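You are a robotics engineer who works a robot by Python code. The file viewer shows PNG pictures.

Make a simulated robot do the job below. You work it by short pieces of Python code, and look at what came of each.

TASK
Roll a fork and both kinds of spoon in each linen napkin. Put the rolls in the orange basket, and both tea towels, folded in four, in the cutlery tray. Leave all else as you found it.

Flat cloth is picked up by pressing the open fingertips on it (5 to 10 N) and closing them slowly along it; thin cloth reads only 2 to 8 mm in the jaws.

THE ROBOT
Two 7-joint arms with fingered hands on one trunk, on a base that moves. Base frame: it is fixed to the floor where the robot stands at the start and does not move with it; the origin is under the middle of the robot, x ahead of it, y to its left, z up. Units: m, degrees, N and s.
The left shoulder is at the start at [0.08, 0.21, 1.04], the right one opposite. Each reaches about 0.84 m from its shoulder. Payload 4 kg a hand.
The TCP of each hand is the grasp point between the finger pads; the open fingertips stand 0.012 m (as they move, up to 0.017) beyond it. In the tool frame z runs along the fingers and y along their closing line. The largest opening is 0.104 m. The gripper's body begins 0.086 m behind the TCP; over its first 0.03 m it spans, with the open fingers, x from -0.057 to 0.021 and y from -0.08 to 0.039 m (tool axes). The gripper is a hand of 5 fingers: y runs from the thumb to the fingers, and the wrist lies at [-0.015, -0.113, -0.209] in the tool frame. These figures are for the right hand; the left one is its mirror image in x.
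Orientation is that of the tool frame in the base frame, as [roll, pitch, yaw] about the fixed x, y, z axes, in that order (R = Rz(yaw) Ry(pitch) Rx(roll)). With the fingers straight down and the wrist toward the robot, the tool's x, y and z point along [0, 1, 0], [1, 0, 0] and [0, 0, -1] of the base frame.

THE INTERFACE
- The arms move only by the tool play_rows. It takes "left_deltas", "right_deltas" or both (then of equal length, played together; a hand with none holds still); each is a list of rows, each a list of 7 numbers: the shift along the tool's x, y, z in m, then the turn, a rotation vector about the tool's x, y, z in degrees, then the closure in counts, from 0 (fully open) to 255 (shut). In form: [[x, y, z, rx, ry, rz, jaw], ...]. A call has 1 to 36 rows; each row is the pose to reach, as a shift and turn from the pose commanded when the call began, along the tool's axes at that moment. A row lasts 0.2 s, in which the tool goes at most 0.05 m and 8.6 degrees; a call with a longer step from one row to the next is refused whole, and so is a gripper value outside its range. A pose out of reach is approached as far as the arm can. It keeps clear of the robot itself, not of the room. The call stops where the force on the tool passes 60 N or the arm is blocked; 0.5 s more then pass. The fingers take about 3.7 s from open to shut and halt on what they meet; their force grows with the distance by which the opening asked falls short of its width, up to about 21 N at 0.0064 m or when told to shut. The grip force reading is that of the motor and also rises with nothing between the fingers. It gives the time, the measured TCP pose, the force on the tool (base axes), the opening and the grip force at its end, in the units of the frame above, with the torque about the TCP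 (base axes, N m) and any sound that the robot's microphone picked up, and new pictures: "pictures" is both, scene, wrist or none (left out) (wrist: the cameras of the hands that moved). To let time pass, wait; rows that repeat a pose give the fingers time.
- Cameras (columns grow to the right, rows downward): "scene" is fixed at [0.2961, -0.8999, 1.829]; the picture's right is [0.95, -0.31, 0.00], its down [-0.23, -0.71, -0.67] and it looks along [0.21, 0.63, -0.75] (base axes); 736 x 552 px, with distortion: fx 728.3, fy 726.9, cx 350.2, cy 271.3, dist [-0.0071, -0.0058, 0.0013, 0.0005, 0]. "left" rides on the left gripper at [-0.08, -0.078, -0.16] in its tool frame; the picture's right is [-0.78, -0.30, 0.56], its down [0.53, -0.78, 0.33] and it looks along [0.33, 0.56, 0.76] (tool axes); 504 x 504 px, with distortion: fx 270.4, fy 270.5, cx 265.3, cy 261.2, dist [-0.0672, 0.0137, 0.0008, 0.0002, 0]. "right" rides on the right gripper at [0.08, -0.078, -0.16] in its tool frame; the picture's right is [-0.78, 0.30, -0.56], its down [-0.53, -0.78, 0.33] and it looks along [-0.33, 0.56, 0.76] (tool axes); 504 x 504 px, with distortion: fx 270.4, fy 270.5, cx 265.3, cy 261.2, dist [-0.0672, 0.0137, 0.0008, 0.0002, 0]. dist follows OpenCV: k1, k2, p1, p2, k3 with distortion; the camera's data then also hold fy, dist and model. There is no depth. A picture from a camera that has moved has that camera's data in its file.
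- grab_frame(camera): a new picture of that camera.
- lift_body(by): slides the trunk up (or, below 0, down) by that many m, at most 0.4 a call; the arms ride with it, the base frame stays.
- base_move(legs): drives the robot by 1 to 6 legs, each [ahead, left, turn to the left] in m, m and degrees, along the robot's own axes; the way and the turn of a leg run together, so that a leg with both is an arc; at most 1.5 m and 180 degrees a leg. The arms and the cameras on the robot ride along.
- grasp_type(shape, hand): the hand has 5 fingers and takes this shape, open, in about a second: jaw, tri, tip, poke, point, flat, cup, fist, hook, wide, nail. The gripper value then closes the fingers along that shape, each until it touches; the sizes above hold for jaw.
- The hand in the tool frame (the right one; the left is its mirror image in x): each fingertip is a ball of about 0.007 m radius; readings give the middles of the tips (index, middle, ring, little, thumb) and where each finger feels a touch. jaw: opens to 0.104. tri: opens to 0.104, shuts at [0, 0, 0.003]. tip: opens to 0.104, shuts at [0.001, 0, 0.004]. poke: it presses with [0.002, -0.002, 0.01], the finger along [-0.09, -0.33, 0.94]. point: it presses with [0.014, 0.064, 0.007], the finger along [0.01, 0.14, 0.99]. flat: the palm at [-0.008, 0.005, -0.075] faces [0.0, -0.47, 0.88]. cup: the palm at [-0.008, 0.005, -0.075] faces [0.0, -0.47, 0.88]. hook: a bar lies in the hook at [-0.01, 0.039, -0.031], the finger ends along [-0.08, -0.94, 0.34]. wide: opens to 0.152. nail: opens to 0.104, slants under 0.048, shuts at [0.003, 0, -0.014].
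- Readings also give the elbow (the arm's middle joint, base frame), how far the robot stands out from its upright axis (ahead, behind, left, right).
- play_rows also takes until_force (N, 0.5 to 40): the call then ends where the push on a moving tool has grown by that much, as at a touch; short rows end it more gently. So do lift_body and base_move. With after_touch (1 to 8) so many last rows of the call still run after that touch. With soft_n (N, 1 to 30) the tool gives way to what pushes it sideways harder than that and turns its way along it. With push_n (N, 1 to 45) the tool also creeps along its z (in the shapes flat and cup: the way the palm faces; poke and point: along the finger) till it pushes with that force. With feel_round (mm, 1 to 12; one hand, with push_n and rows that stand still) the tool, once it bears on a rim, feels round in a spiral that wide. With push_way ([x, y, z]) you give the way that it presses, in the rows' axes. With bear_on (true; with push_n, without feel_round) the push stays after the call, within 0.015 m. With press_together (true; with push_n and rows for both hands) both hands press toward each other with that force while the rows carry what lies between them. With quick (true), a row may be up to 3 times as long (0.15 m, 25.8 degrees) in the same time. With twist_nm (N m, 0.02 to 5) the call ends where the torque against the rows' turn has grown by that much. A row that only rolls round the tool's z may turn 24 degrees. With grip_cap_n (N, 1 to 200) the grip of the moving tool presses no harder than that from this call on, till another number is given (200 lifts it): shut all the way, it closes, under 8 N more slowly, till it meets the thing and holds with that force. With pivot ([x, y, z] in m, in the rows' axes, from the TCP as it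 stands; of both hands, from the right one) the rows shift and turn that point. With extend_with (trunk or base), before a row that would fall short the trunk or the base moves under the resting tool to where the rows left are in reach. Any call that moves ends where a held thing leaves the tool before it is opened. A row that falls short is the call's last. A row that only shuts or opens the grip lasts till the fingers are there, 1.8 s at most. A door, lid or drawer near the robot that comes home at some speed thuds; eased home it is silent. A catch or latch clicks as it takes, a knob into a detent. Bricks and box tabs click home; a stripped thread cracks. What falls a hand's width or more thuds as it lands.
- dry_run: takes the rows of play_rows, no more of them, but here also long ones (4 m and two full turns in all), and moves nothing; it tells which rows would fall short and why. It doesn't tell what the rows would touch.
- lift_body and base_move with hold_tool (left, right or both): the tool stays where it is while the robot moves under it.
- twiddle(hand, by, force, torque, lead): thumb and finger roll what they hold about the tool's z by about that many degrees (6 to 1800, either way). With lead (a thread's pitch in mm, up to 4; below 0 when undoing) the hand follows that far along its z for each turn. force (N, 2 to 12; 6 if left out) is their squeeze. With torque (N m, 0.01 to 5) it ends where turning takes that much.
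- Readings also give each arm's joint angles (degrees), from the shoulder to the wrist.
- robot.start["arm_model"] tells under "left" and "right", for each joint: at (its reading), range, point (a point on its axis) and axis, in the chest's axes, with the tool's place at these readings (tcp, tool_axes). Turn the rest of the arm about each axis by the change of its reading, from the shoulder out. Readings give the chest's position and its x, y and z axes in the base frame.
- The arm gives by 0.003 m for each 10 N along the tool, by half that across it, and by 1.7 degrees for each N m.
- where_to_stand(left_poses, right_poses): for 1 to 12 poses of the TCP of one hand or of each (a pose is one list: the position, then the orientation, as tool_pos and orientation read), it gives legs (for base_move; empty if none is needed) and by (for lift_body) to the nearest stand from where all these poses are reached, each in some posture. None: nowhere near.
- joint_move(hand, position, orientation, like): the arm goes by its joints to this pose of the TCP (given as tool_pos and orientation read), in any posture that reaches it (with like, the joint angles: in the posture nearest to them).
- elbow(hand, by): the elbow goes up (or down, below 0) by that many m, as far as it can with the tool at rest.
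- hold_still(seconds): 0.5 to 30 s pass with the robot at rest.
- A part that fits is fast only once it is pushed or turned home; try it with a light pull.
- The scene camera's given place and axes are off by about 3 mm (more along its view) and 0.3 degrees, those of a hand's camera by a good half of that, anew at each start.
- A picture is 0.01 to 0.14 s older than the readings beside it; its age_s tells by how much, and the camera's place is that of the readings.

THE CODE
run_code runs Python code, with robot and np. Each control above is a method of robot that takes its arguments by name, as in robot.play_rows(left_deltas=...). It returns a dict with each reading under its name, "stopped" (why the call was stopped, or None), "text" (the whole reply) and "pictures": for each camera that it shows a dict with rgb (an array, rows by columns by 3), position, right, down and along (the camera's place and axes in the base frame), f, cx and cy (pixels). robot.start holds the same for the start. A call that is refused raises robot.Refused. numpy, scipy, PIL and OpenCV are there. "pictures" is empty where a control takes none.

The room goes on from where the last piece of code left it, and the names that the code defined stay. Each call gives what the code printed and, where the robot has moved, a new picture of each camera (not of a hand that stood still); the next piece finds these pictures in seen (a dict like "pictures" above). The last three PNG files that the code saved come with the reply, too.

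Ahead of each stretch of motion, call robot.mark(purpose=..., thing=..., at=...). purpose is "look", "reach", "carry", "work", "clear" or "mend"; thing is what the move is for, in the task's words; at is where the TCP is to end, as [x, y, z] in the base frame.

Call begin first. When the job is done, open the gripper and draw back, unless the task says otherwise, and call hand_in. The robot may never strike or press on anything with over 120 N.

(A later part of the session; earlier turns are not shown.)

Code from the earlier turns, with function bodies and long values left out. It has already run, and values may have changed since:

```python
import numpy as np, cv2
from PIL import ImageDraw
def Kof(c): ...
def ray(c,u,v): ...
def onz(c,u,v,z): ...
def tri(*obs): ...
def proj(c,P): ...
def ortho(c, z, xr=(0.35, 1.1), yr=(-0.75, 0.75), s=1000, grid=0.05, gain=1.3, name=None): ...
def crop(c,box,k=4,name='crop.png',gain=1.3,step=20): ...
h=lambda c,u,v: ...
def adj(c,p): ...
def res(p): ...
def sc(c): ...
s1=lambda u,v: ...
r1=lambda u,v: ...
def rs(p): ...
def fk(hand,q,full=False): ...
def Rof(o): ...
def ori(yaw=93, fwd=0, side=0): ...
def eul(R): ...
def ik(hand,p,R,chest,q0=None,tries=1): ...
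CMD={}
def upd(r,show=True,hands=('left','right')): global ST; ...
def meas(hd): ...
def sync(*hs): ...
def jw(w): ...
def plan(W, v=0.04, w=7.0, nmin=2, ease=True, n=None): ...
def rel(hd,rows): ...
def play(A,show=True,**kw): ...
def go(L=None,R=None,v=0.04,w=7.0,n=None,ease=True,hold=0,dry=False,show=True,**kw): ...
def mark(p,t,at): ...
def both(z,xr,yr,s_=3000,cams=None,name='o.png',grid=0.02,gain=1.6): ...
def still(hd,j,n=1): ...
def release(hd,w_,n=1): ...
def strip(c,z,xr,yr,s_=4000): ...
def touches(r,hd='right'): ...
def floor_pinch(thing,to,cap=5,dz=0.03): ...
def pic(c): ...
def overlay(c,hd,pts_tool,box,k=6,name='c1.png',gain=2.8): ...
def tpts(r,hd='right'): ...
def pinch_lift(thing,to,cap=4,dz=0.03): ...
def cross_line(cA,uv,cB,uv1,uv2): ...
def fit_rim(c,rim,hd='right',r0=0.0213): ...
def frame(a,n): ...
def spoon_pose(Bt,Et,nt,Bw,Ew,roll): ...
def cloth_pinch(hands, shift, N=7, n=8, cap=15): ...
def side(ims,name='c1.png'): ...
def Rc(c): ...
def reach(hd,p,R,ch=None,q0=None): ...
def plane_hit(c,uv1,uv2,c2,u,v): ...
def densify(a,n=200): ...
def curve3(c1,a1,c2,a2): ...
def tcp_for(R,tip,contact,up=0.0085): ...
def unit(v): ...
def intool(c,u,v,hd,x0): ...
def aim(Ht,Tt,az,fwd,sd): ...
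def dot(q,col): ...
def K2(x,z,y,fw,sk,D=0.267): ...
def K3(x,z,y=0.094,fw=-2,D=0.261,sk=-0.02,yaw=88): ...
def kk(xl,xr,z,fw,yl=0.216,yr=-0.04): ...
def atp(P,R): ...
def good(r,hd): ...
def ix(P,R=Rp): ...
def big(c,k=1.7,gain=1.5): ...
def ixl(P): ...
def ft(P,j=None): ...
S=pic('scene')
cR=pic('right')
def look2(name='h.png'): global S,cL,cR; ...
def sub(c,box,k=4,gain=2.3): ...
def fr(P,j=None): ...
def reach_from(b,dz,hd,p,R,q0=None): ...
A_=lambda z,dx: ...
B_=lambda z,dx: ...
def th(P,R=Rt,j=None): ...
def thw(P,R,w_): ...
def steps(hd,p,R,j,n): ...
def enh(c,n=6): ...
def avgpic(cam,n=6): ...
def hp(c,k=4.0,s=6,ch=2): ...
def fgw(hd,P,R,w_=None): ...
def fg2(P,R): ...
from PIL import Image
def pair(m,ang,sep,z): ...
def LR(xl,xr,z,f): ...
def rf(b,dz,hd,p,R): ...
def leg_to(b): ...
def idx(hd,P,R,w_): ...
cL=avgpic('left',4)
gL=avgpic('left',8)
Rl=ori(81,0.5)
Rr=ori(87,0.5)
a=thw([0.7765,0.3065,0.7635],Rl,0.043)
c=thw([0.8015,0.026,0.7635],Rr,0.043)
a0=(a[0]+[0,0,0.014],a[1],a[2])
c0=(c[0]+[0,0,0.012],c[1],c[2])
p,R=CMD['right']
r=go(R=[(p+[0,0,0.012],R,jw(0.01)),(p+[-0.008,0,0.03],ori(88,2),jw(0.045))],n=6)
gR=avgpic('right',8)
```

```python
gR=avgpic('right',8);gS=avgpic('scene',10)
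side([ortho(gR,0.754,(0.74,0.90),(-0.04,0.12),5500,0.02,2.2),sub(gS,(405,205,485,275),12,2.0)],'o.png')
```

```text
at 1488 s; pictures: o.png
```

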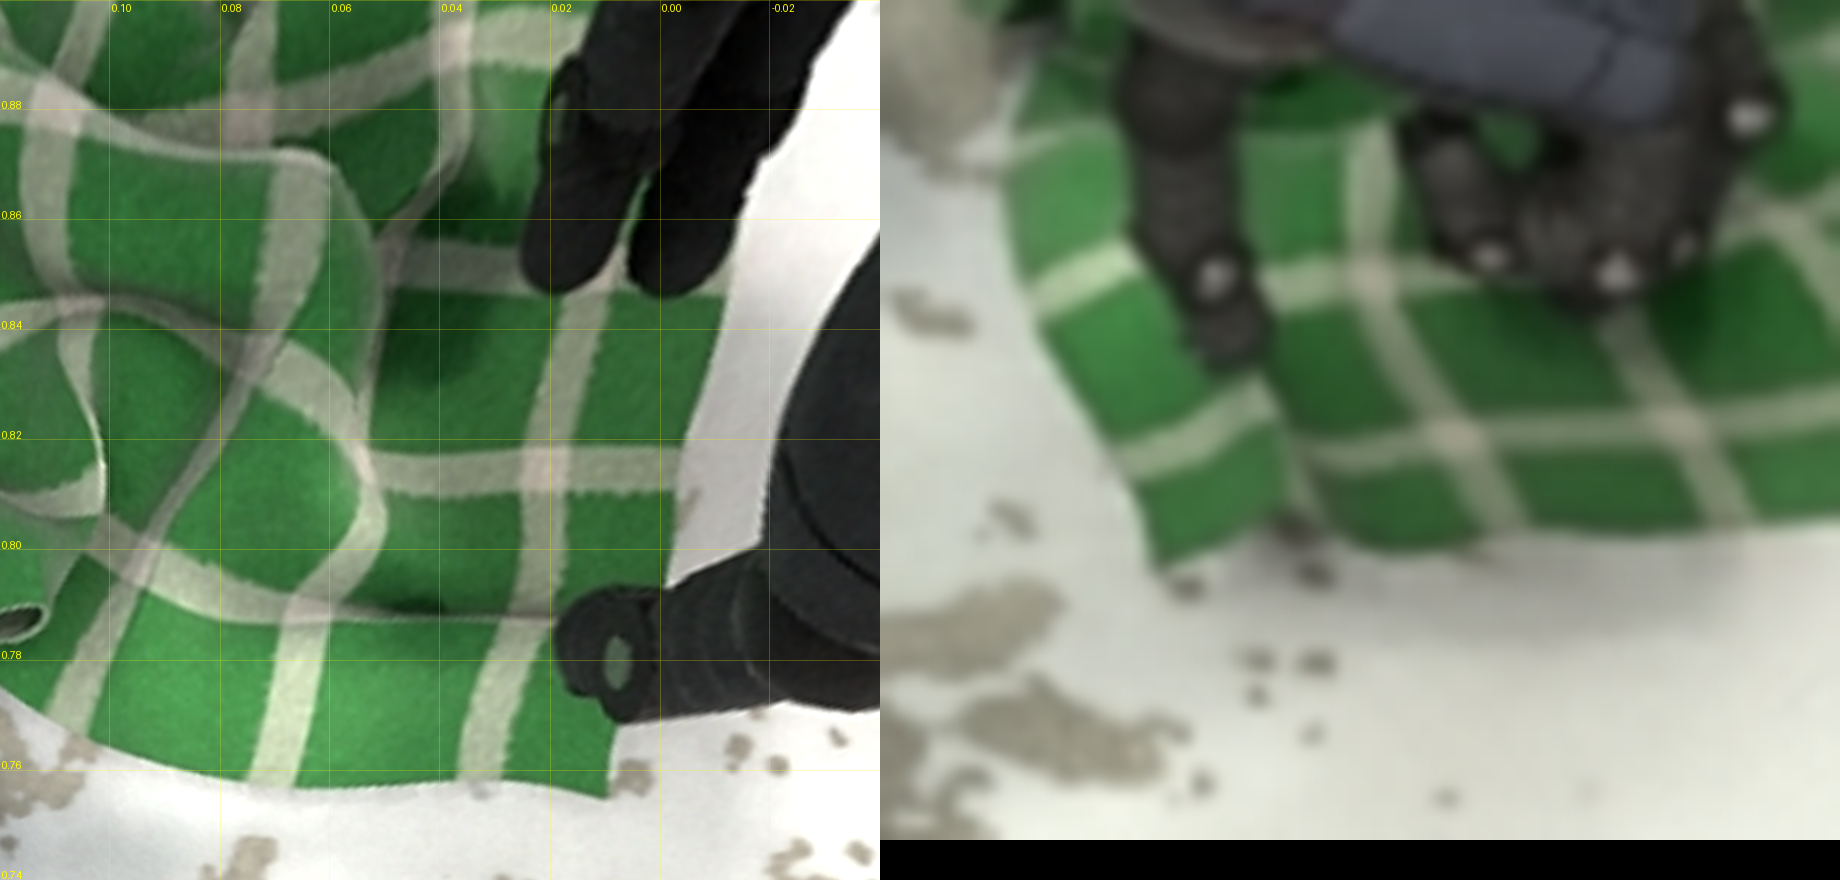

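```python
mark('reach','green tea towel',[0.788,0.023,0.762])
Rr=ori(87,1.5)
c=thw([0.7615,0.0245,0.7625],Rr,0.040);c0=(c[0]+[0,0,0.016],c[1],c[2])
r=go(R=[c0,c],v=0.012,show=False)
r=cloth_pinch(['right'],[-0.004,0,0],N=8,n=10,cap=18)
print(good(r,'left'),good(r,'right'))
cR=avgpic('right',3);big(cR,2,1.8).save('h.png')
```

```text
t 1490.4 stopped: None
  right [0.7876, 0.0239, 0.7625] [178.8, -0.1, 87.0] F [-2.3, -0.9, 8.3] w 0.0405 gf 0.1 q [26.0, 60.9, -85.1, 69.3, 29.9, -59.5, 56.5] el [0.461, -0.203, 0.991]
  > left_mean force: [0.59, -0.02, 3.99]
  > right_mean force: [-1.9, -0.53, 6.19]
  > right_touch: [-, -, -, -, [0.0033, -0.0308, 0.0129]]
  > right joints allow a turn about the tool's z of: [90.0, -100.0]
  > stops so far: 1, the hardest at 63 N
t 1494.6 stopped: None
  right [0.7847, 0.0236, 0.7612] [178.1, -0.1, 86.9] F [-0.8, -0.8, 8.3] w 0.0112 gf 17.9 q [26.8, 60.2, -85.5, 70.5, 28.3, -59.5, 57.4] el [0.458, -0.205, 0.988]
  > left_mean force: [0.01, -0.53, 4.74]
  > right_mean force: [-0.54, -0.41, 8.24]
  > right joints allow a turn about the tool's z of: [90.0, -100.0]
  > stops so far: 1, the hardest at 63 N
right [[0.0085, 0.0122, 0.003], [-0.0087, 0.0114, 0.0029], [-0.0254, -0.0041, -0.0652], [-0.0364, -0.0062, -0.0695], [0.001, -0.0019, -0.0006]]
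(0.0158, 0.0163) (0.0164, 0.0164)
at 1495 s; pictures: scene, right, h.png
```

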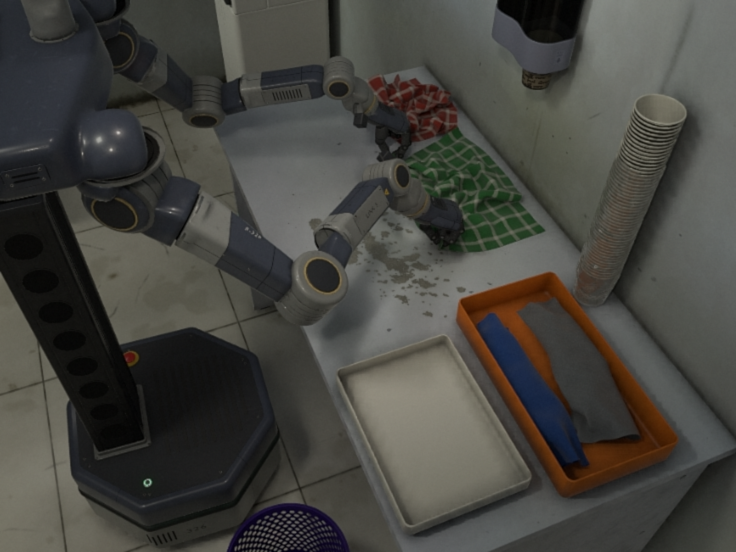

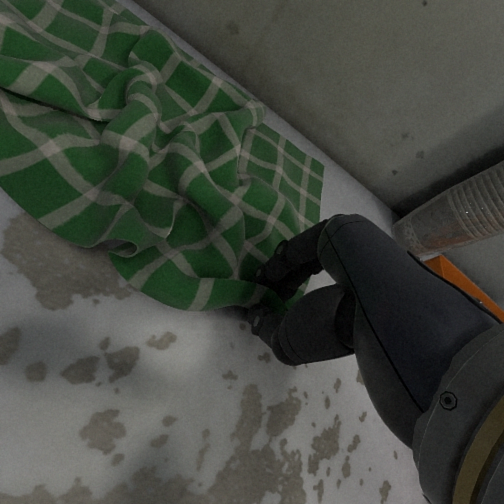

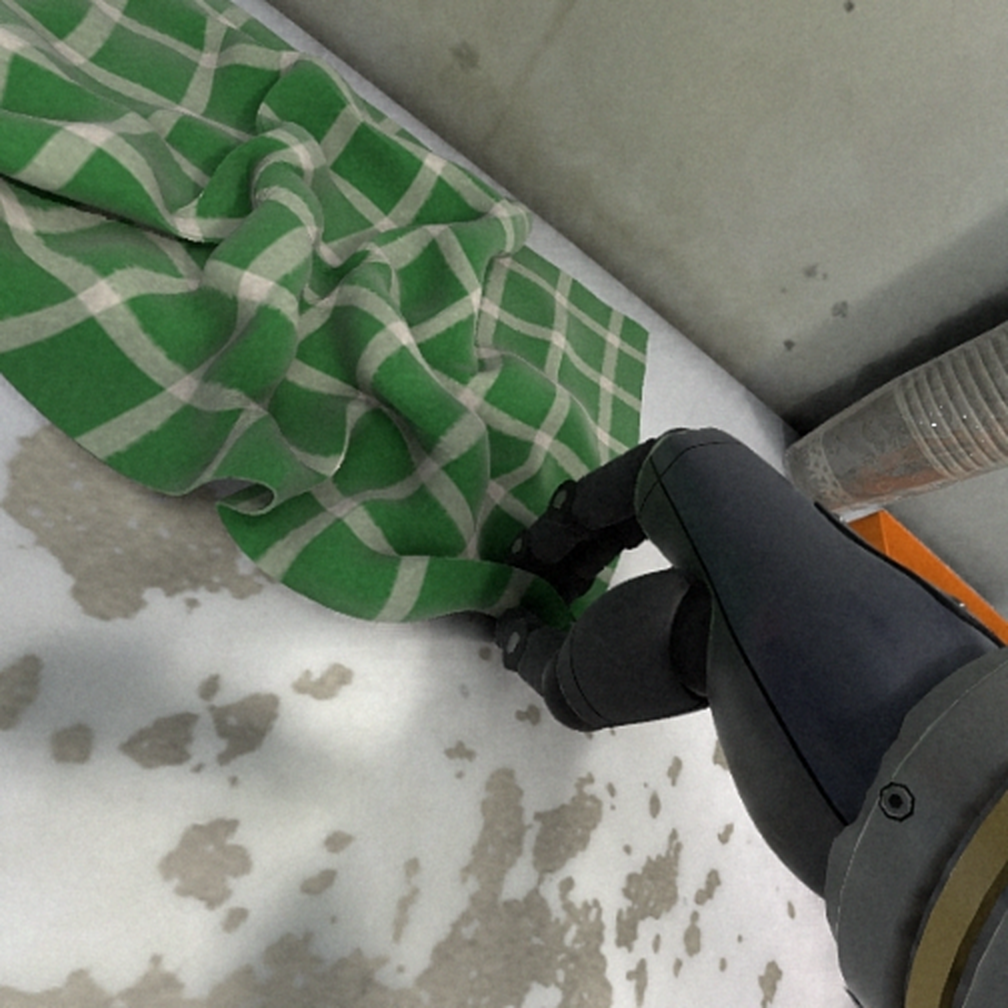

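```python
mark('carry','green tea towel',[0.70,0.145,0.92])
sync()
L_=[([0.78,0.305,0.79],ori(83,3),None),([0.70,0.305,0.92],ori(88,20),None)]
R_=[([0.778,0.02,0.79],ori(88,3),None),([0.70,-0.015,0.92],ori(92,20),None)]
d=go(L=L_,R=R_,dry=True)
if 'every row' in d['text']:
    r=go(L=L_,R=R_,v=0.018,w=4)
    print(good(r,'left'),good(r,'right'))
    look2()
    side([big(cL,1.8,1.6),big(cR,1.8,1.6)],'h.png')
    sub(S,(300,60,560,300),4,1.6).save('s.png')
```

```text
7 rows; every row is in reach
left fingertips at the last pose, as now bent (base frame): [[0.71, 0.295, 0.917], [0.708, 0.312, 0.918], [0.675, 0.33, 0.978], [0.673, 0.342, 0.982], [0.696, 0.302, 0.915]]
right fingertips at the last pose, as now bent (base frame): [[0.712, -0.007, 0.917], [0.713, -0.024, 0.918], [0.676, -0.041, 0.976], [0.673, -0.053, 0.98], [0.698, -0.014, 0.916]]
t 1497.7 stopped: None
  left [0.7001, 0.3047, 0.9182] [160.3, -0.3, 88.1] F [-0.6, 0.8, 0.1] w 0.0033 gf 17.9 q [35.1, 28.5, -48.3, 114.6, 5.0, -78.2, 20.5] el [0.337, 0.438, 0.869]
  right [0.7009, -0.0149, 0.9162] [160.8, 0.1, 92.0] F [-1.2, 1.3, -1.4] w 0.0077 gf 17.4 q [51.6, 64.0, -87.4, 113.5, 19.3, -70.7, 59.7] el [0.386, -0.294, 1.006]
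  > left joints allow a turn about the tool's z of: [220.0, -200.0]
  > right joints allow a turn about the tool's z of: [60.0, -50.0]
  > stops so far: 1, the hardest at 63 N
(0.0157, 0.0163) (0.0145, 0.0145)
at 1498 s; pictures: scene, right, left, h.png, s.png
```

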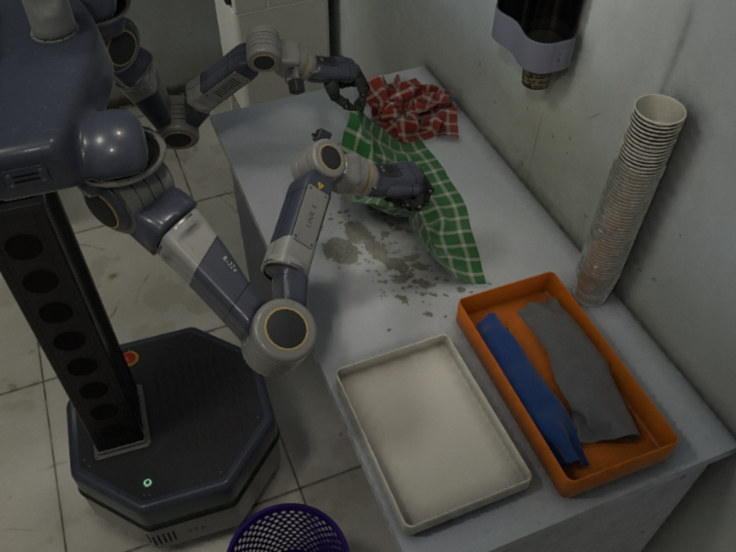

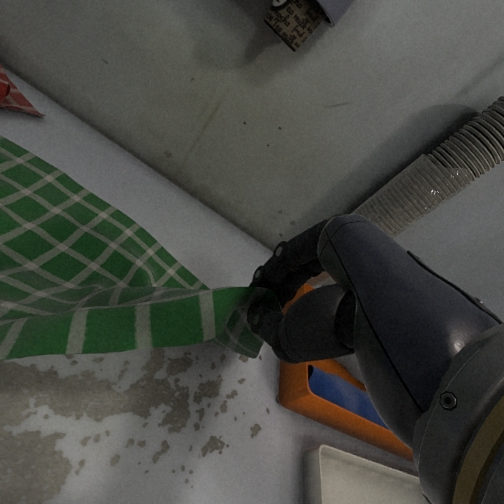

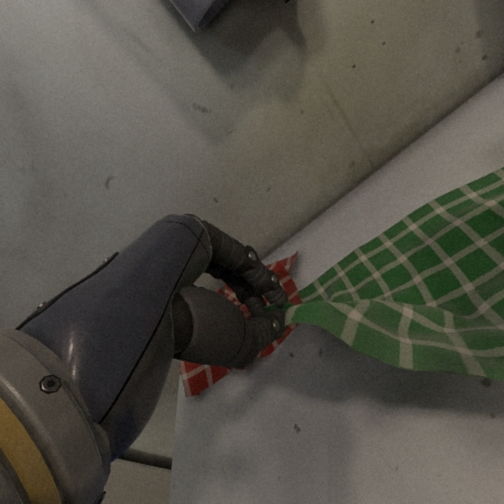

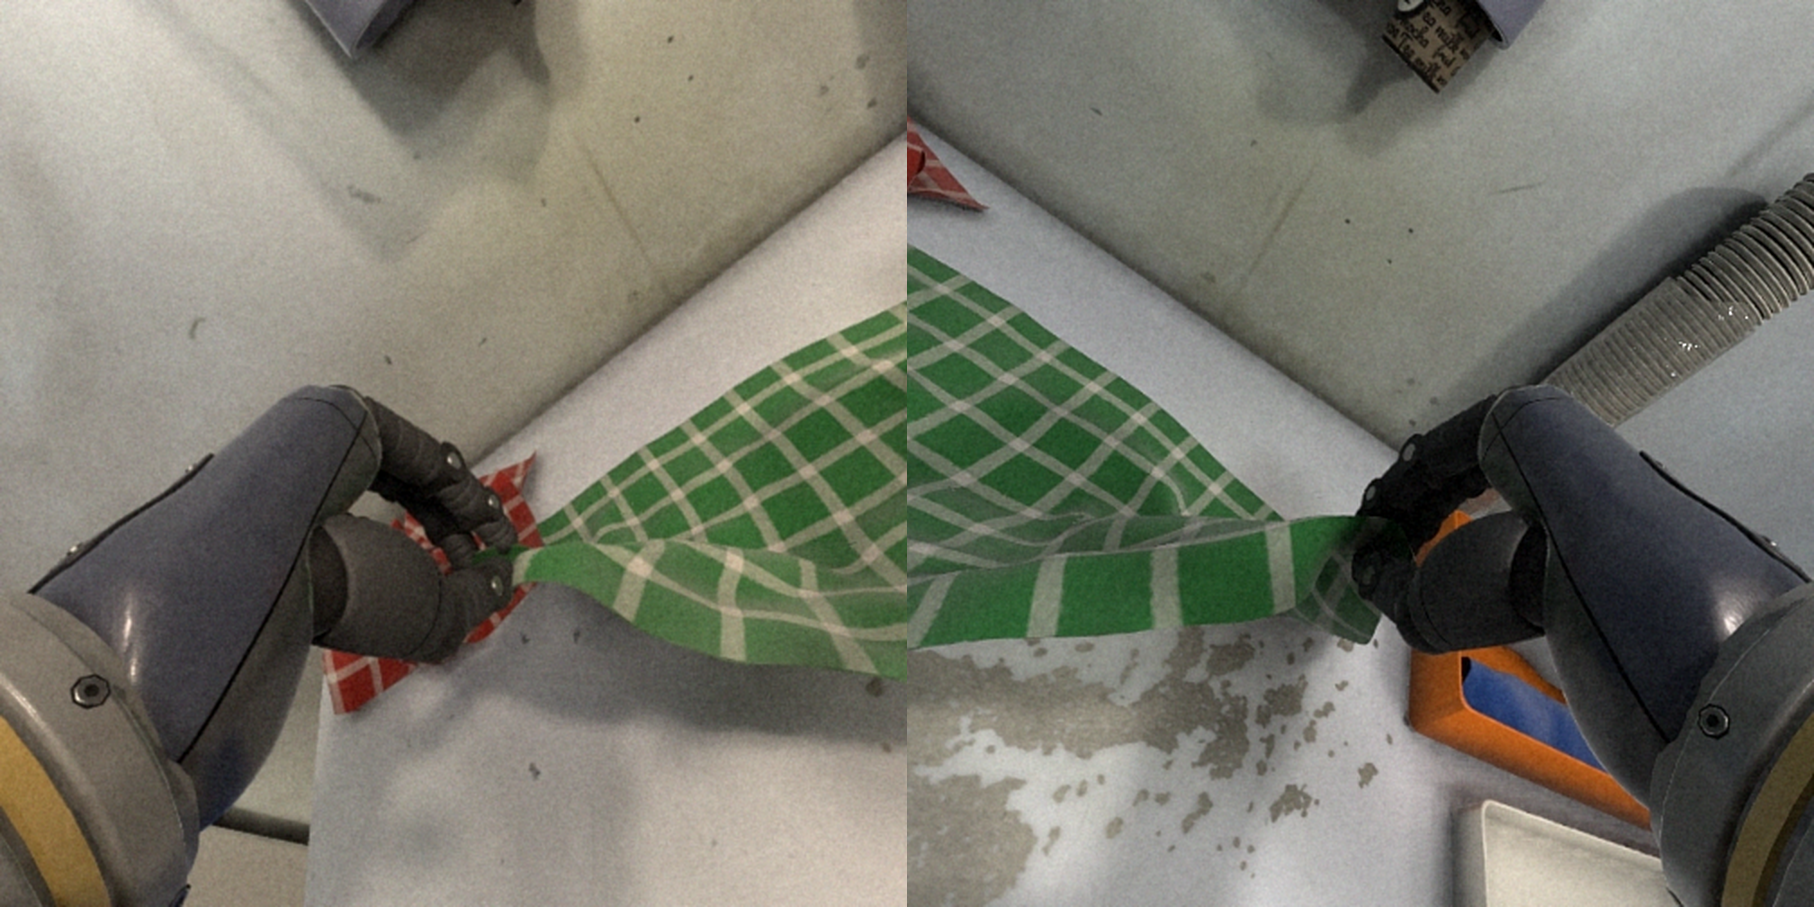

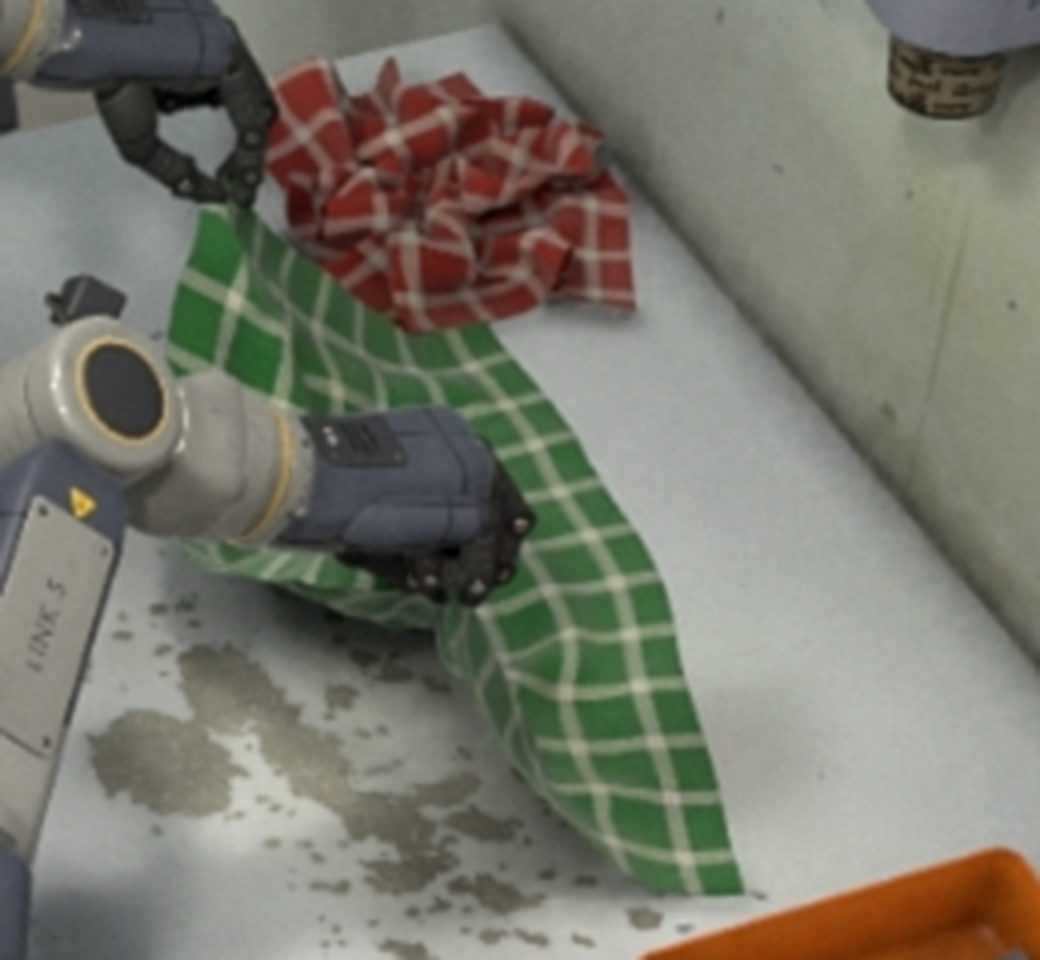

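```python
gS=avgpic('scene',8)
ortho(gS,0.753,(0.66,0.98),(-0.16,0.42),3000,0.02,1.8).save('o.png')
```

```text
at 1498 s; pictures: o.png
```

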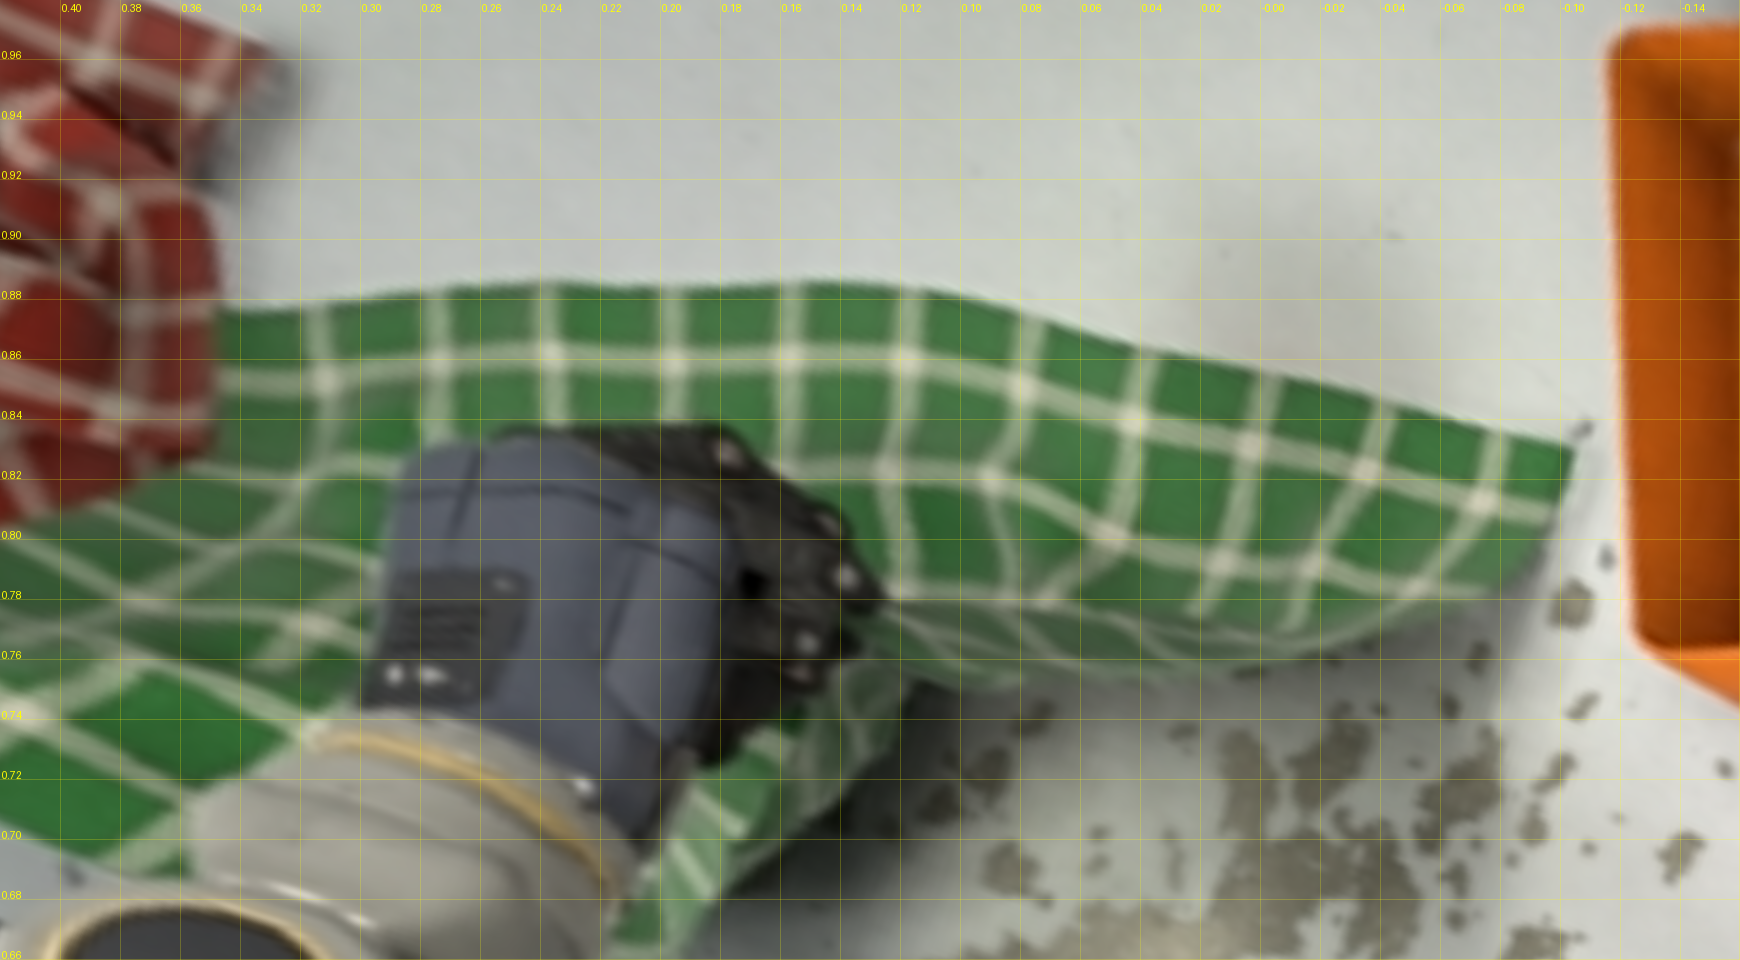

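```python
print([ (j['range']) for j in robot.start['arm_model']['right']['joints']] if 'joints' in robot.start['arm_model']['right'] else robot.start['arm_model']['right'])
for bb in [(0.157,0.1385,0),(0.09,0.1385,0)]:
  for dz in (0,0.08):
    print(bb,dz)
    for (x,z,f) in [(0.62,1.07,20),(0.57,1.07,20),(0.57,1.07,35),(0.53,1.07,25),(0.72,0.91,20),(0.58,0.77,0)]:
        print('  ',x,z,f,reach_from(bb,dz,'left',[x,0.355,z],ori(90,f))[:3],reach_from(bb,dz,'right',[x,-0.065,z],ori(90,f))[:3])
```

```text
{'at': [68.49, 89.46, -53.94, 114.03, 78.21, -96.21, 40.4], 'range': [[-107.0, 107.0], [-66.0, 124.0], [-147.0, 147.0], [2.0, 147.0], [-164.0, 164.0], [-115.0, 115.0], [-172.0, 172.0]], 'point': [[0.0772, -0.2084, 0.0706], [0.0774, -0.2085, 0.0006], [0.1104, -0.2923, -0.0001], [0.1723, -0.4935, -0.0134], [0.2111, -0.4169, 0.034], [0.3209, -0.2852, 0.1445], [0.3632, -0.2853, 0.0887]], 'axis': [[0.0025, -0.0014, -1.0], [-0.9304, -0.3666, -0.0018], [0.3666, -0.9303, -0.0072], [-0.5469, -0.2218, 0.8073], [0.5381, 0.6456, 0.5419], [0.5161, -0.7606, 0.3938], [0.6043, -0.0025, -0.7967]], 'slides': [False, False, False, False, False, False, False], 'tcp': [0.435, -0.2708, -0.0644], 'tool_axes': [[0.0003, 1.0, -0.0029], [1.0, -0.0003, 0.0032], [0.0032, -0.0029, -1.0]]}
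(0.157, 0.1385, 0) 0
   0.62 1.07 20 ([66, 90, -64, 128, 57, -82, 59], np.float64(0.0), 19) ([66, 91, -64, 129, 57, -82, 61], np.float64(0.0), 18)
   0.57 1.07 20 ([72, 92, -59, 137, 63, -84, 63], np.float64(0.0), 10) ([72, 93, -59, 138, 63, -85, 64], np.float64(0.0), 9)
   0.57 1.07 35 ([73, 70, -64, 147, 35, -85, 55], np.float64(0.0056), 0) ([75, 77, -68, 147, 36, -83, 63], np.float64(0.0103), 0)
   0.53 1.07 25 ([79, 89, -53, 147, 64, -86, 65], np.float64(0.0064), 0) ([78, 90, -53, 147, 64, -87, 68], np.float64(0.0103), 0)
   0.72 0.91 20 ([40, 29, -46, 109, 10, -73, 15], np.float64(0.0), 38) ([58, 51, -78, 110, 18, -67, 41], np.float64(0.0), 37)
   0.58 0.77 0 ([44, -4, -38, 117, 2, -77, -7], np.float64(0.0), 30) ([76, 57, -114, 117, 20, -65, 58], np.float64(0.0), 30)
(0.157, 0.1385, 0) 0.08
   0.62 1.07 20 ([63, 56, -69, 132, 30, -87, 43], np.float64(0.0), 15) ([69, 76, -81, 133, 36, -77, 61], np.float64(0.0), 14)
   0.57 1.07 20 ([72, 60, -74, 142, 33, -89, 49], np.float64(0.0), 5) ([75, 79, -83, 143, 37, -79, 66], np.float64(0.0), 4)
   0.57 1.07 35 ([44, -3, -36, 147, 8, -73, -7], np.float64(0.0038), 0) ([85, 74, -106, 147, 0, -68, 76], np.float64(0.0087), 0)
   0.53 1.07 25 ([53, 13, -45, 147, 12, -99, 6], np.float64(0.041), 0) ([85, 74, -91, 147, 25, -77, 66], np.float64(0.0526), 0)
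   0.72 0.91 20 ([41, 16, -44, 103, 5, -58, 8], np.float64(0.0), 44) ([62, 33, -80, 104, 7, -56, 31], np.float64(0.0), 43)
   0.58 0.77 0 ([44, -11, -34, 105, 2, -60, -13], np.float64(0.0), 42) ([77, 51, -124, 105, 9, -54, 62], np.float64(0.0), 23)
(0.09, 0.1385, 0) 0
   0.62 1.07 20 ([57, 86, -66, 115, 51, -79, 52], np.float64(0.0), 32) ([58, 88, -67, 116, 51, -79, 54], np.float64(0.0), 31)
   0.57 1.07 20 ([64, 89, -65, 125, 55, -81, 58], np.float64(0.0), 22) ([64, 90, -65, 126, 55, -81, 59], np.float64(0.0), 21)
   0.57 1.07 35 ([58, 56, -58, 135, 25, -85, 40], np.float64(0.0), 12) ([67, 73, -70, 135, 29, -78, 58], np.float64(0.0), 12)
   0.53 1.07 25 ([70, 87, -64, 136, 52, -82, 62], np.float64(0.0), 11) ([70, 88, -64, 137, 52, -82, 64], np.float64(0.0), 10)
   0.72 0.91 20 ([35, 40, -46, 94, 13, -66, 19], np.float64(0.0), 49) ([48, 56, -72, 94, 21, -61, 40], np.float64(0.0), 53)
   0.58 0.77 0 ([43, 13, -46, 104, 7, -76, 5], np.float64(0.0), 39) ([67, 40, -90, 104, 20, -70, 35], np.float64(0.0), 40)
(0.09, 0.1385, 0) 0.08
   0.62 1.07 20 ([53, 55, -62, 118, 27, -84, 36], np.float64(0.0), 29) ([60, 73, -77, 119, 35, -74, 54], np.float64(0.0), 28)
   0.57 1.07 20 ([61, 56, -68, 129, 29, -87, 41], np.float64(0.0), 18) ([66, 75, -80, 129, 36, -76, 59], np.float64(0.0), 18)
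   0.57 1.07 35 ([44, 13, -41, 135, 6, -72, 5], np.float64(0.0), 12) ([76, 48, -88, 135, 7, -68, 46], np.float64(0.0), 12)
   0.53 1.07 25 ([54, 28, -53, 139, 14, -92, 18], np.float64(0.0), 8) ([74, 69, -85, 140, 26, -78, 60], np.float64(0.0), 7)
   0.72 0.91 20 ([35, 30, -45, 88, 8, -54, 16], np.float64(0.0), 59) ([48, 43, -73, 89, 11, -52, 36], np.float64(0.0), 58)
   0.58 0.77 0 ([43, 6, -43, 93, 4, -61, 0], np.float64(0.0), 54) ([72, 28, -94, 94, 11, -58, 28], np.float64(0.0), 35)
at 1498 s; pictures: none, as the robot has not moved
```

```python
mark('carry','green tea towel',[0.62,0.14,1.0])
L_=[([0.63,0.34,1.0],ori(90,18),None)];R_=[([0.63,-0.06,1.0],ori(90,18),None)]
d=go(L=L_,R=R_,dry=True)
if 'every row' in d['text']:
    r=go(L=L_,R=R_,v=0.016,w=4)
    print(good(r,'left'),good(r,'right'))
    look2()
    side([big(cL,1.8,1.6),big(cR,1.8,1.6)],'h.png')
    sub(avgpic('scene',4),(260,20,560,320),4,1.6).save('s.png')
```

```text
5 rows; every row is in reach
left fingertips at the last pose, as now bent (base frame): [[0.64, 0.33, 0.997], [0.638, 0.347, 0.998], [0.606, 0.364, 1.059], [0.604, 0.376, 1.063], [0.626, 0.337, 0.995]]
right fingertips at the last pose, as now bent (base frame): [[0.643, -0.051, 0.998], [0.64, -0.069, 0.998], [0.608, -0.085, 1.058], [0.605, -0.097, 1.062], [0.629, -0.058, 0.997]]
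t 1500.6 stopped: None
  left [0.6302, 0.339, 0.9984] [162.2, 0.1, 89.9] F [0.1, 1.0, -0.7] w 0.0033 gf 18.0 q [37.2, 39.9, -40.0, 129.6, 17.6, -103.0, 22.3] el [0.374, 0.469, 0.898]
  right [0.6319, -0.0598, 0.997] [162.9, 0.1, 90.1] F [-0.6, -0.8, -2.7] w 0.0073 gf 18.0 q [61.3, 73.1, -73.4, 128.4, 39.5, -84.2, 55.6] el [0.355, -0.33, 1.045]
  > left joints allow a turn about the tool's z of: [220.0, -20.0]
  > right joints allow a turn about the tool's z of: [100.0, -230.0]
  > stops so far: 1, the hardest at 63 N
(0.0157, 0.0163) (0.0145, 0.0145)
at 1501 s; pictures: scene, right, left, h.png, s.png
```

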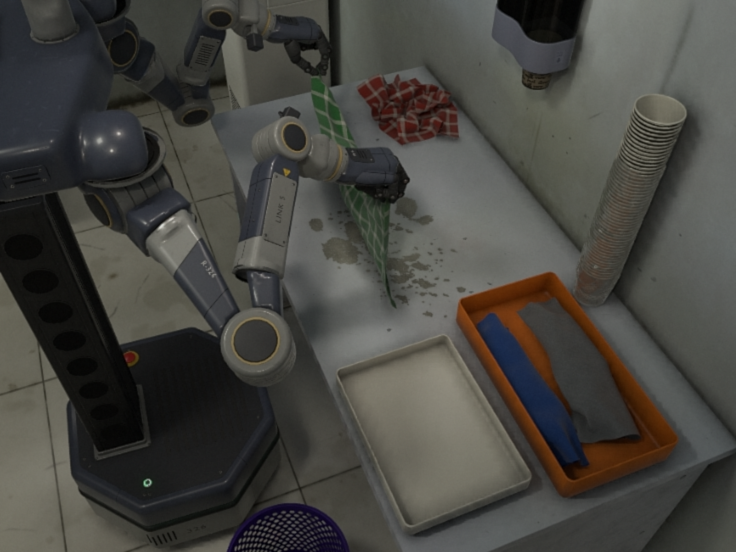

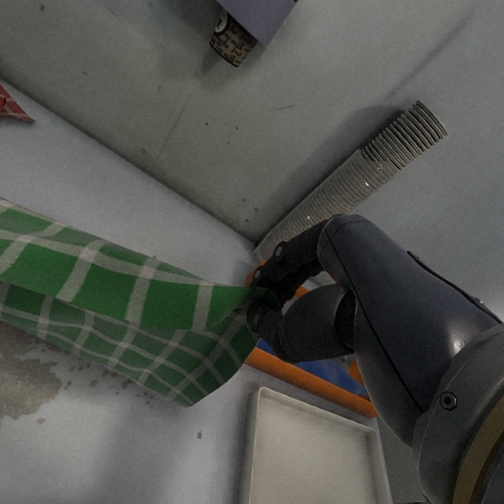

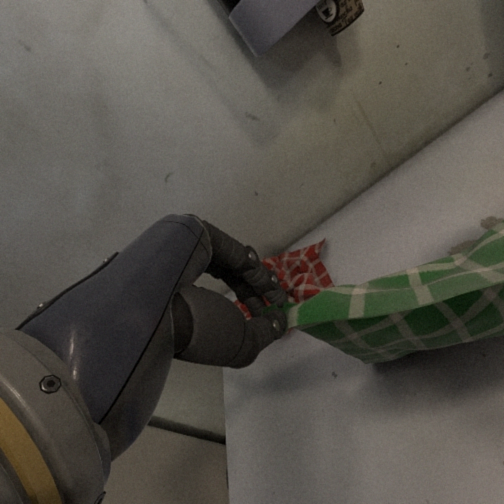

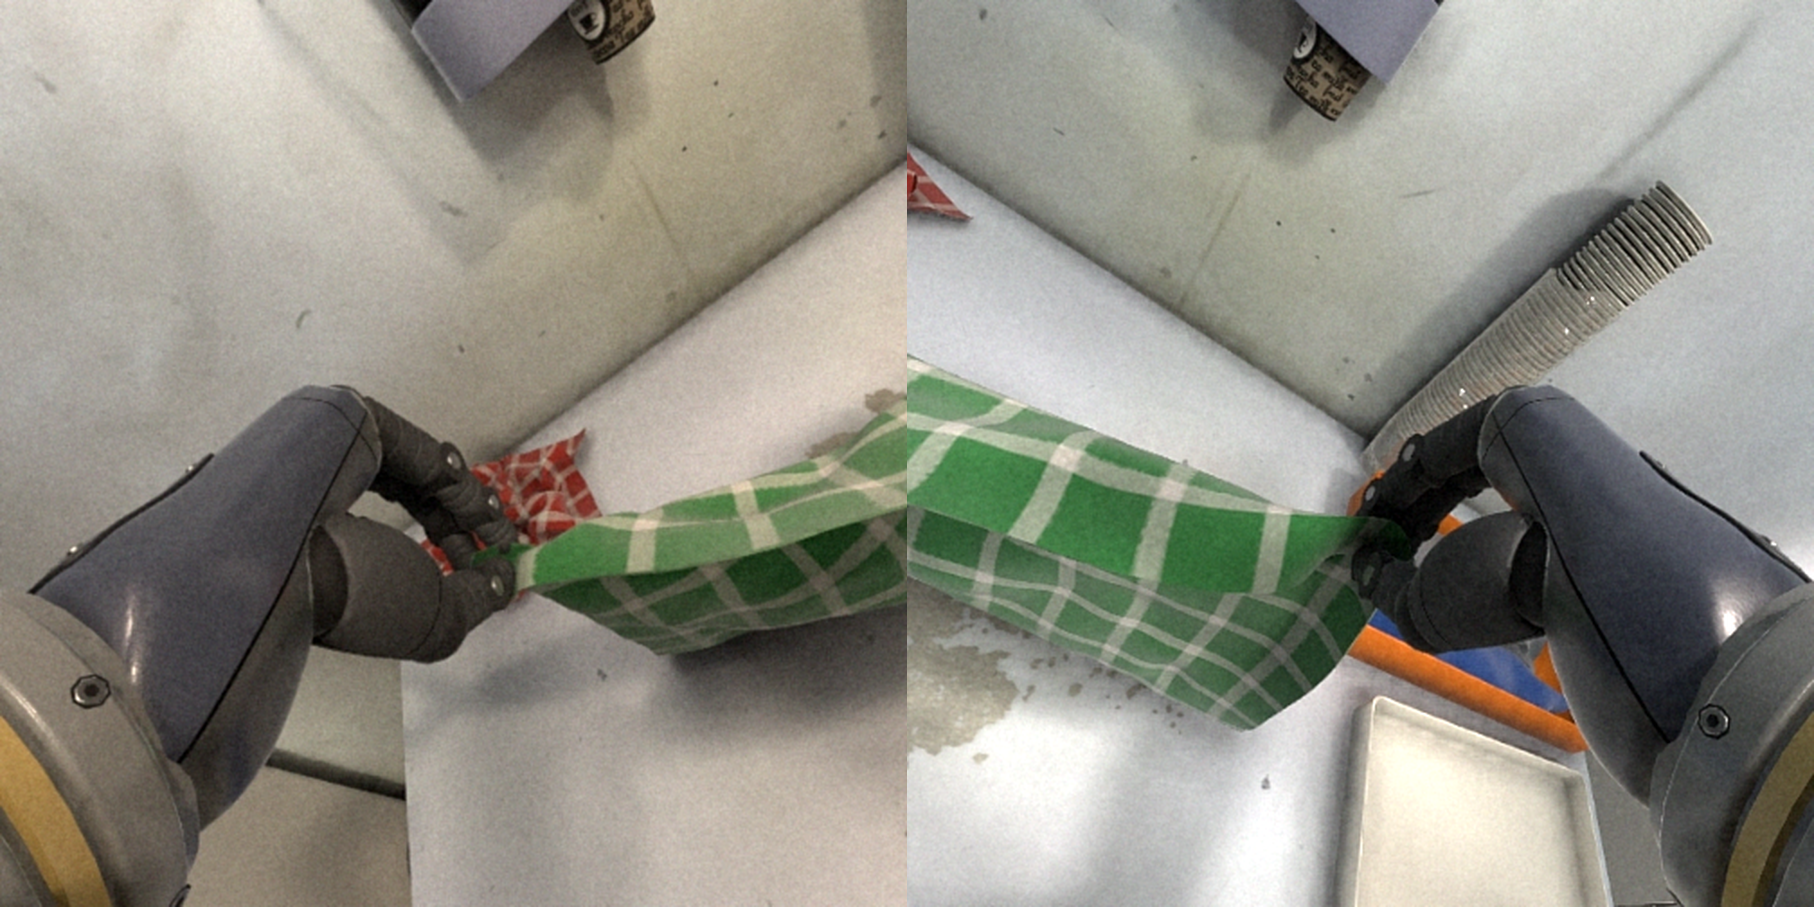

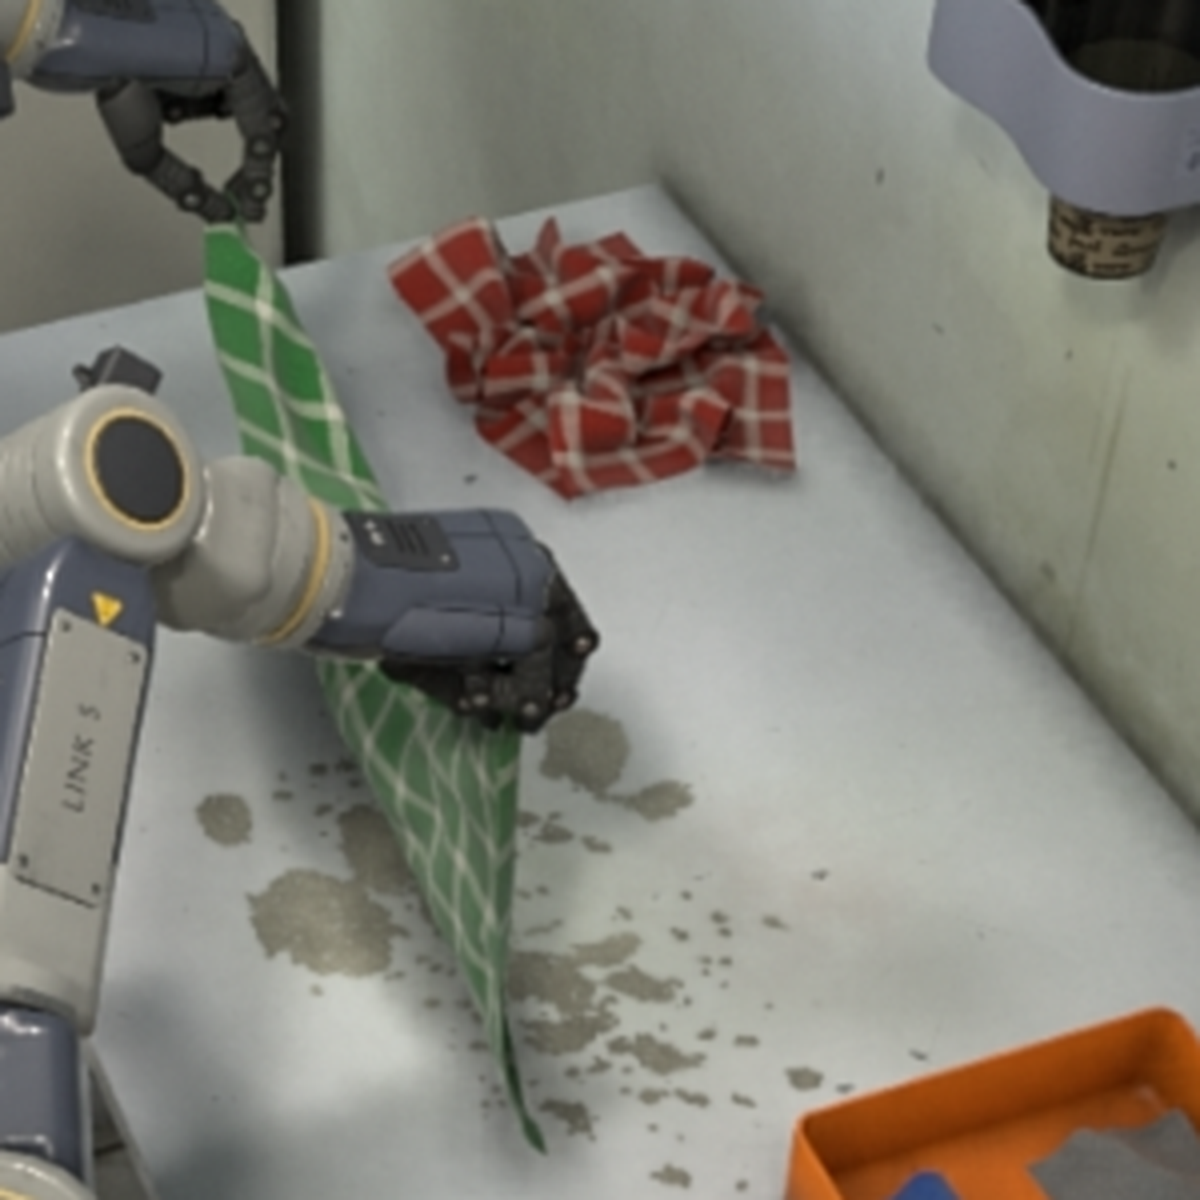

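```python
gS=avgpic('scene',6);gL=avgpic('left',6);gR=avgpic('right',6)
print(tri((gS,396.25,308),(gR,191,407)))
for z in (0.752,0.77,0.79):print(onz(gL,367,363,z),onz(gR,191,407,z))
def vplane(c,x,yr,zr,s=3000,grid=0.02,gain=1.8):
    W=int((yr[1]-yr[0])*s);H=int((zr[1]-zr[0])*s)
    ys=yr[1]-(np.arange(W)+.5)/s;zs=zr[1]-(np.arange(H)+.5)/s
    Y,Z=np.meshgrid(ys,zs);P=np.stack([np.full(Y.size,x),Y.ravel(),Z.ravel()],1)
    uv=np.nan_to_num(proj(c,P),nan=-10).reshape(H,W,2).astype(np.float32)
    im=np.clip(cv2.remap(c['rgb'],uv[...,0],uv[...,1],cv2.INTER_CUBIC).astype(float)*gain,0,255).astype(np.uint8)
    I=Image.fromarray(im);d=ImageDraw.Draw(I,'RGBA')
    for z in np.arange(np.ceil(zr[0]/grid)*grid,zr[1],grid):
        v=(zr[1]-z)*s;d.line([(0,v),(W,v)],fill=(255,255,0,60));d.text((2,v-11),f'{z:.2f}',fill=(255,255,0,255))
    for y in np.arange(np.ceil(yr[0]/grid)*grid,yr[1],grid):
        u=(yr[1]-y)*s;d.line([(u,0),(u,H)],fill=(255,255,0,60));d.text((u+2,2),f'{y:.2f}',fill=(255,255,0,255))
    return I
side([sub(gL,(260,220,504,400),4,1.9),sub(gR,(0,190,290,420),3,2.0)],'h.png')
```

```text
(array([ 0.6369, -0.1214,  0.7697]), [0.0013, 0.0013])
[0.68531191 0.34915607 0.752     ] [ 0.64169997 -0.12826894  0.752     ]
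[0.67679284 0.34486059 0.77      ] [ 0.6353552  -0.12113555  0.77      ]
[0.66732721 0.34008784 0.79      ] [ 0.62830546 -0.11320956  0.79      ]
at 1501 s; pictures: h.png
```

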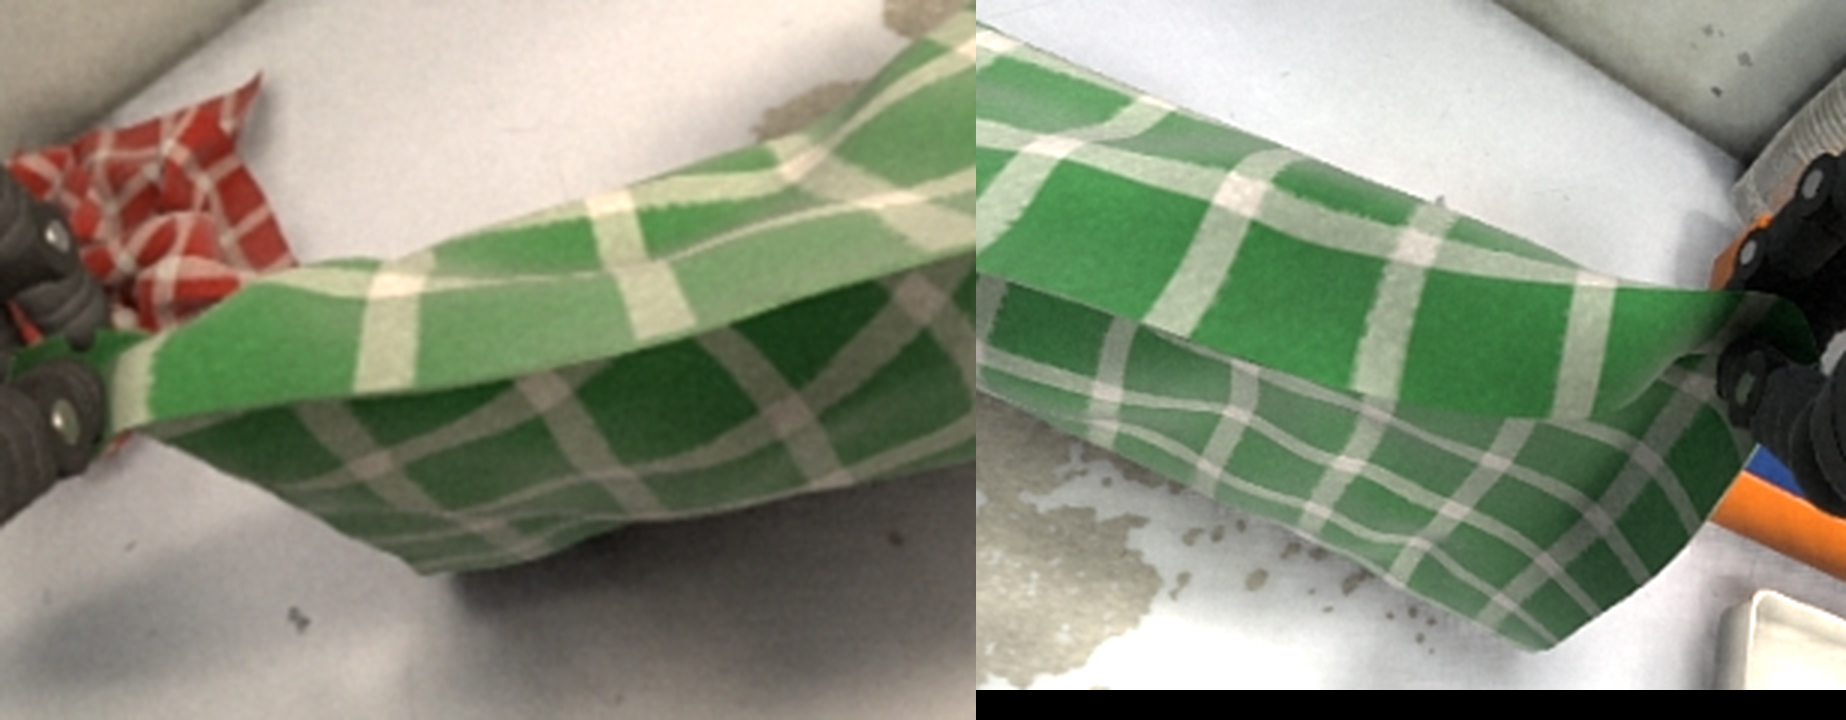

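```python
mark('carry','green tea towel',[0.60,0.13,1.04])
L_=[([0.60,0.3425,1.04],ori(90,12),None)];R_=[([0.60,-0.0825,1.04],ori(90,12),None)]
d=go(L=L_,R=R_,dry=True)
if 'every row' in d['text']:
    r=go(L=L_,R=R_,v=0.010,w=3,hold=3)
    print(good(r,'left'),good(r,'right'))
    gS=avgpic('scene',4);gL=avgpic('left',3);gR=avgpic('right',3)
    side([big(gL,1.8,1.6),big(gR,1.8,1.6)],'h.png')
    sub(gS,(240,20,540,340),4,1.6).save('s.png')
```

```text
4 rows; every row is in reach
left fingertips at the last pose, as now bent (base frame): [[0.61, 0.333, 1.036], [0.608, 0.35, 1.038], [0.583, 0.366, 1.101], [0.581, 0.378, 1.106], [0.596, 0.34, 1.035]]
right fingertips at the last pose, as now bent (base frame): [[0.613, -0.073, 1.037], [0.611, -0.091, 1.036], [0.585, -0.107, 1.1], [0.582, -0.119, 1.105], [0.6, -0.08, 1.037]]
t 1503.3 stopped: None
  left [0.6009, 0.3414, 1.0388] [168.1, 0.0, 89.9] F [-0.9, 0.3, -0.8] w 0.0033 gf 18.4 q [41.7, 59.8, -41.0, 129.0, 38.5, -115.1, 37.1] el [0.418, 0.527, 0.974]
  right [0.602, -0.0826, 1.0378] [168.6, 0.1, 90.2] F [-0.8, 0.5, -1.4] w 0.0073 gf 18.3 q [64.2, 80.5, -60.4, 127.7, 58.9, -91.8, 51.3] el [0.347, -0.342, 1.079]
  > left_mean force: [-0.87, 0.36, -0.77]
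  > right_mean force: [-0.86, 0.68, -1.41]
  > left joints allow a turn about the tool's z of: [160.0, -40.0]
  > right joints allow a turn about the tool's z of: [50.0, -160.0]
  > stops so far: 1, the hardest at 63 N
(0.0157, 0.0163) (0.0145, 0.0145)
at 1504 s; pictures: scene, right, left, h.png, s.png
```

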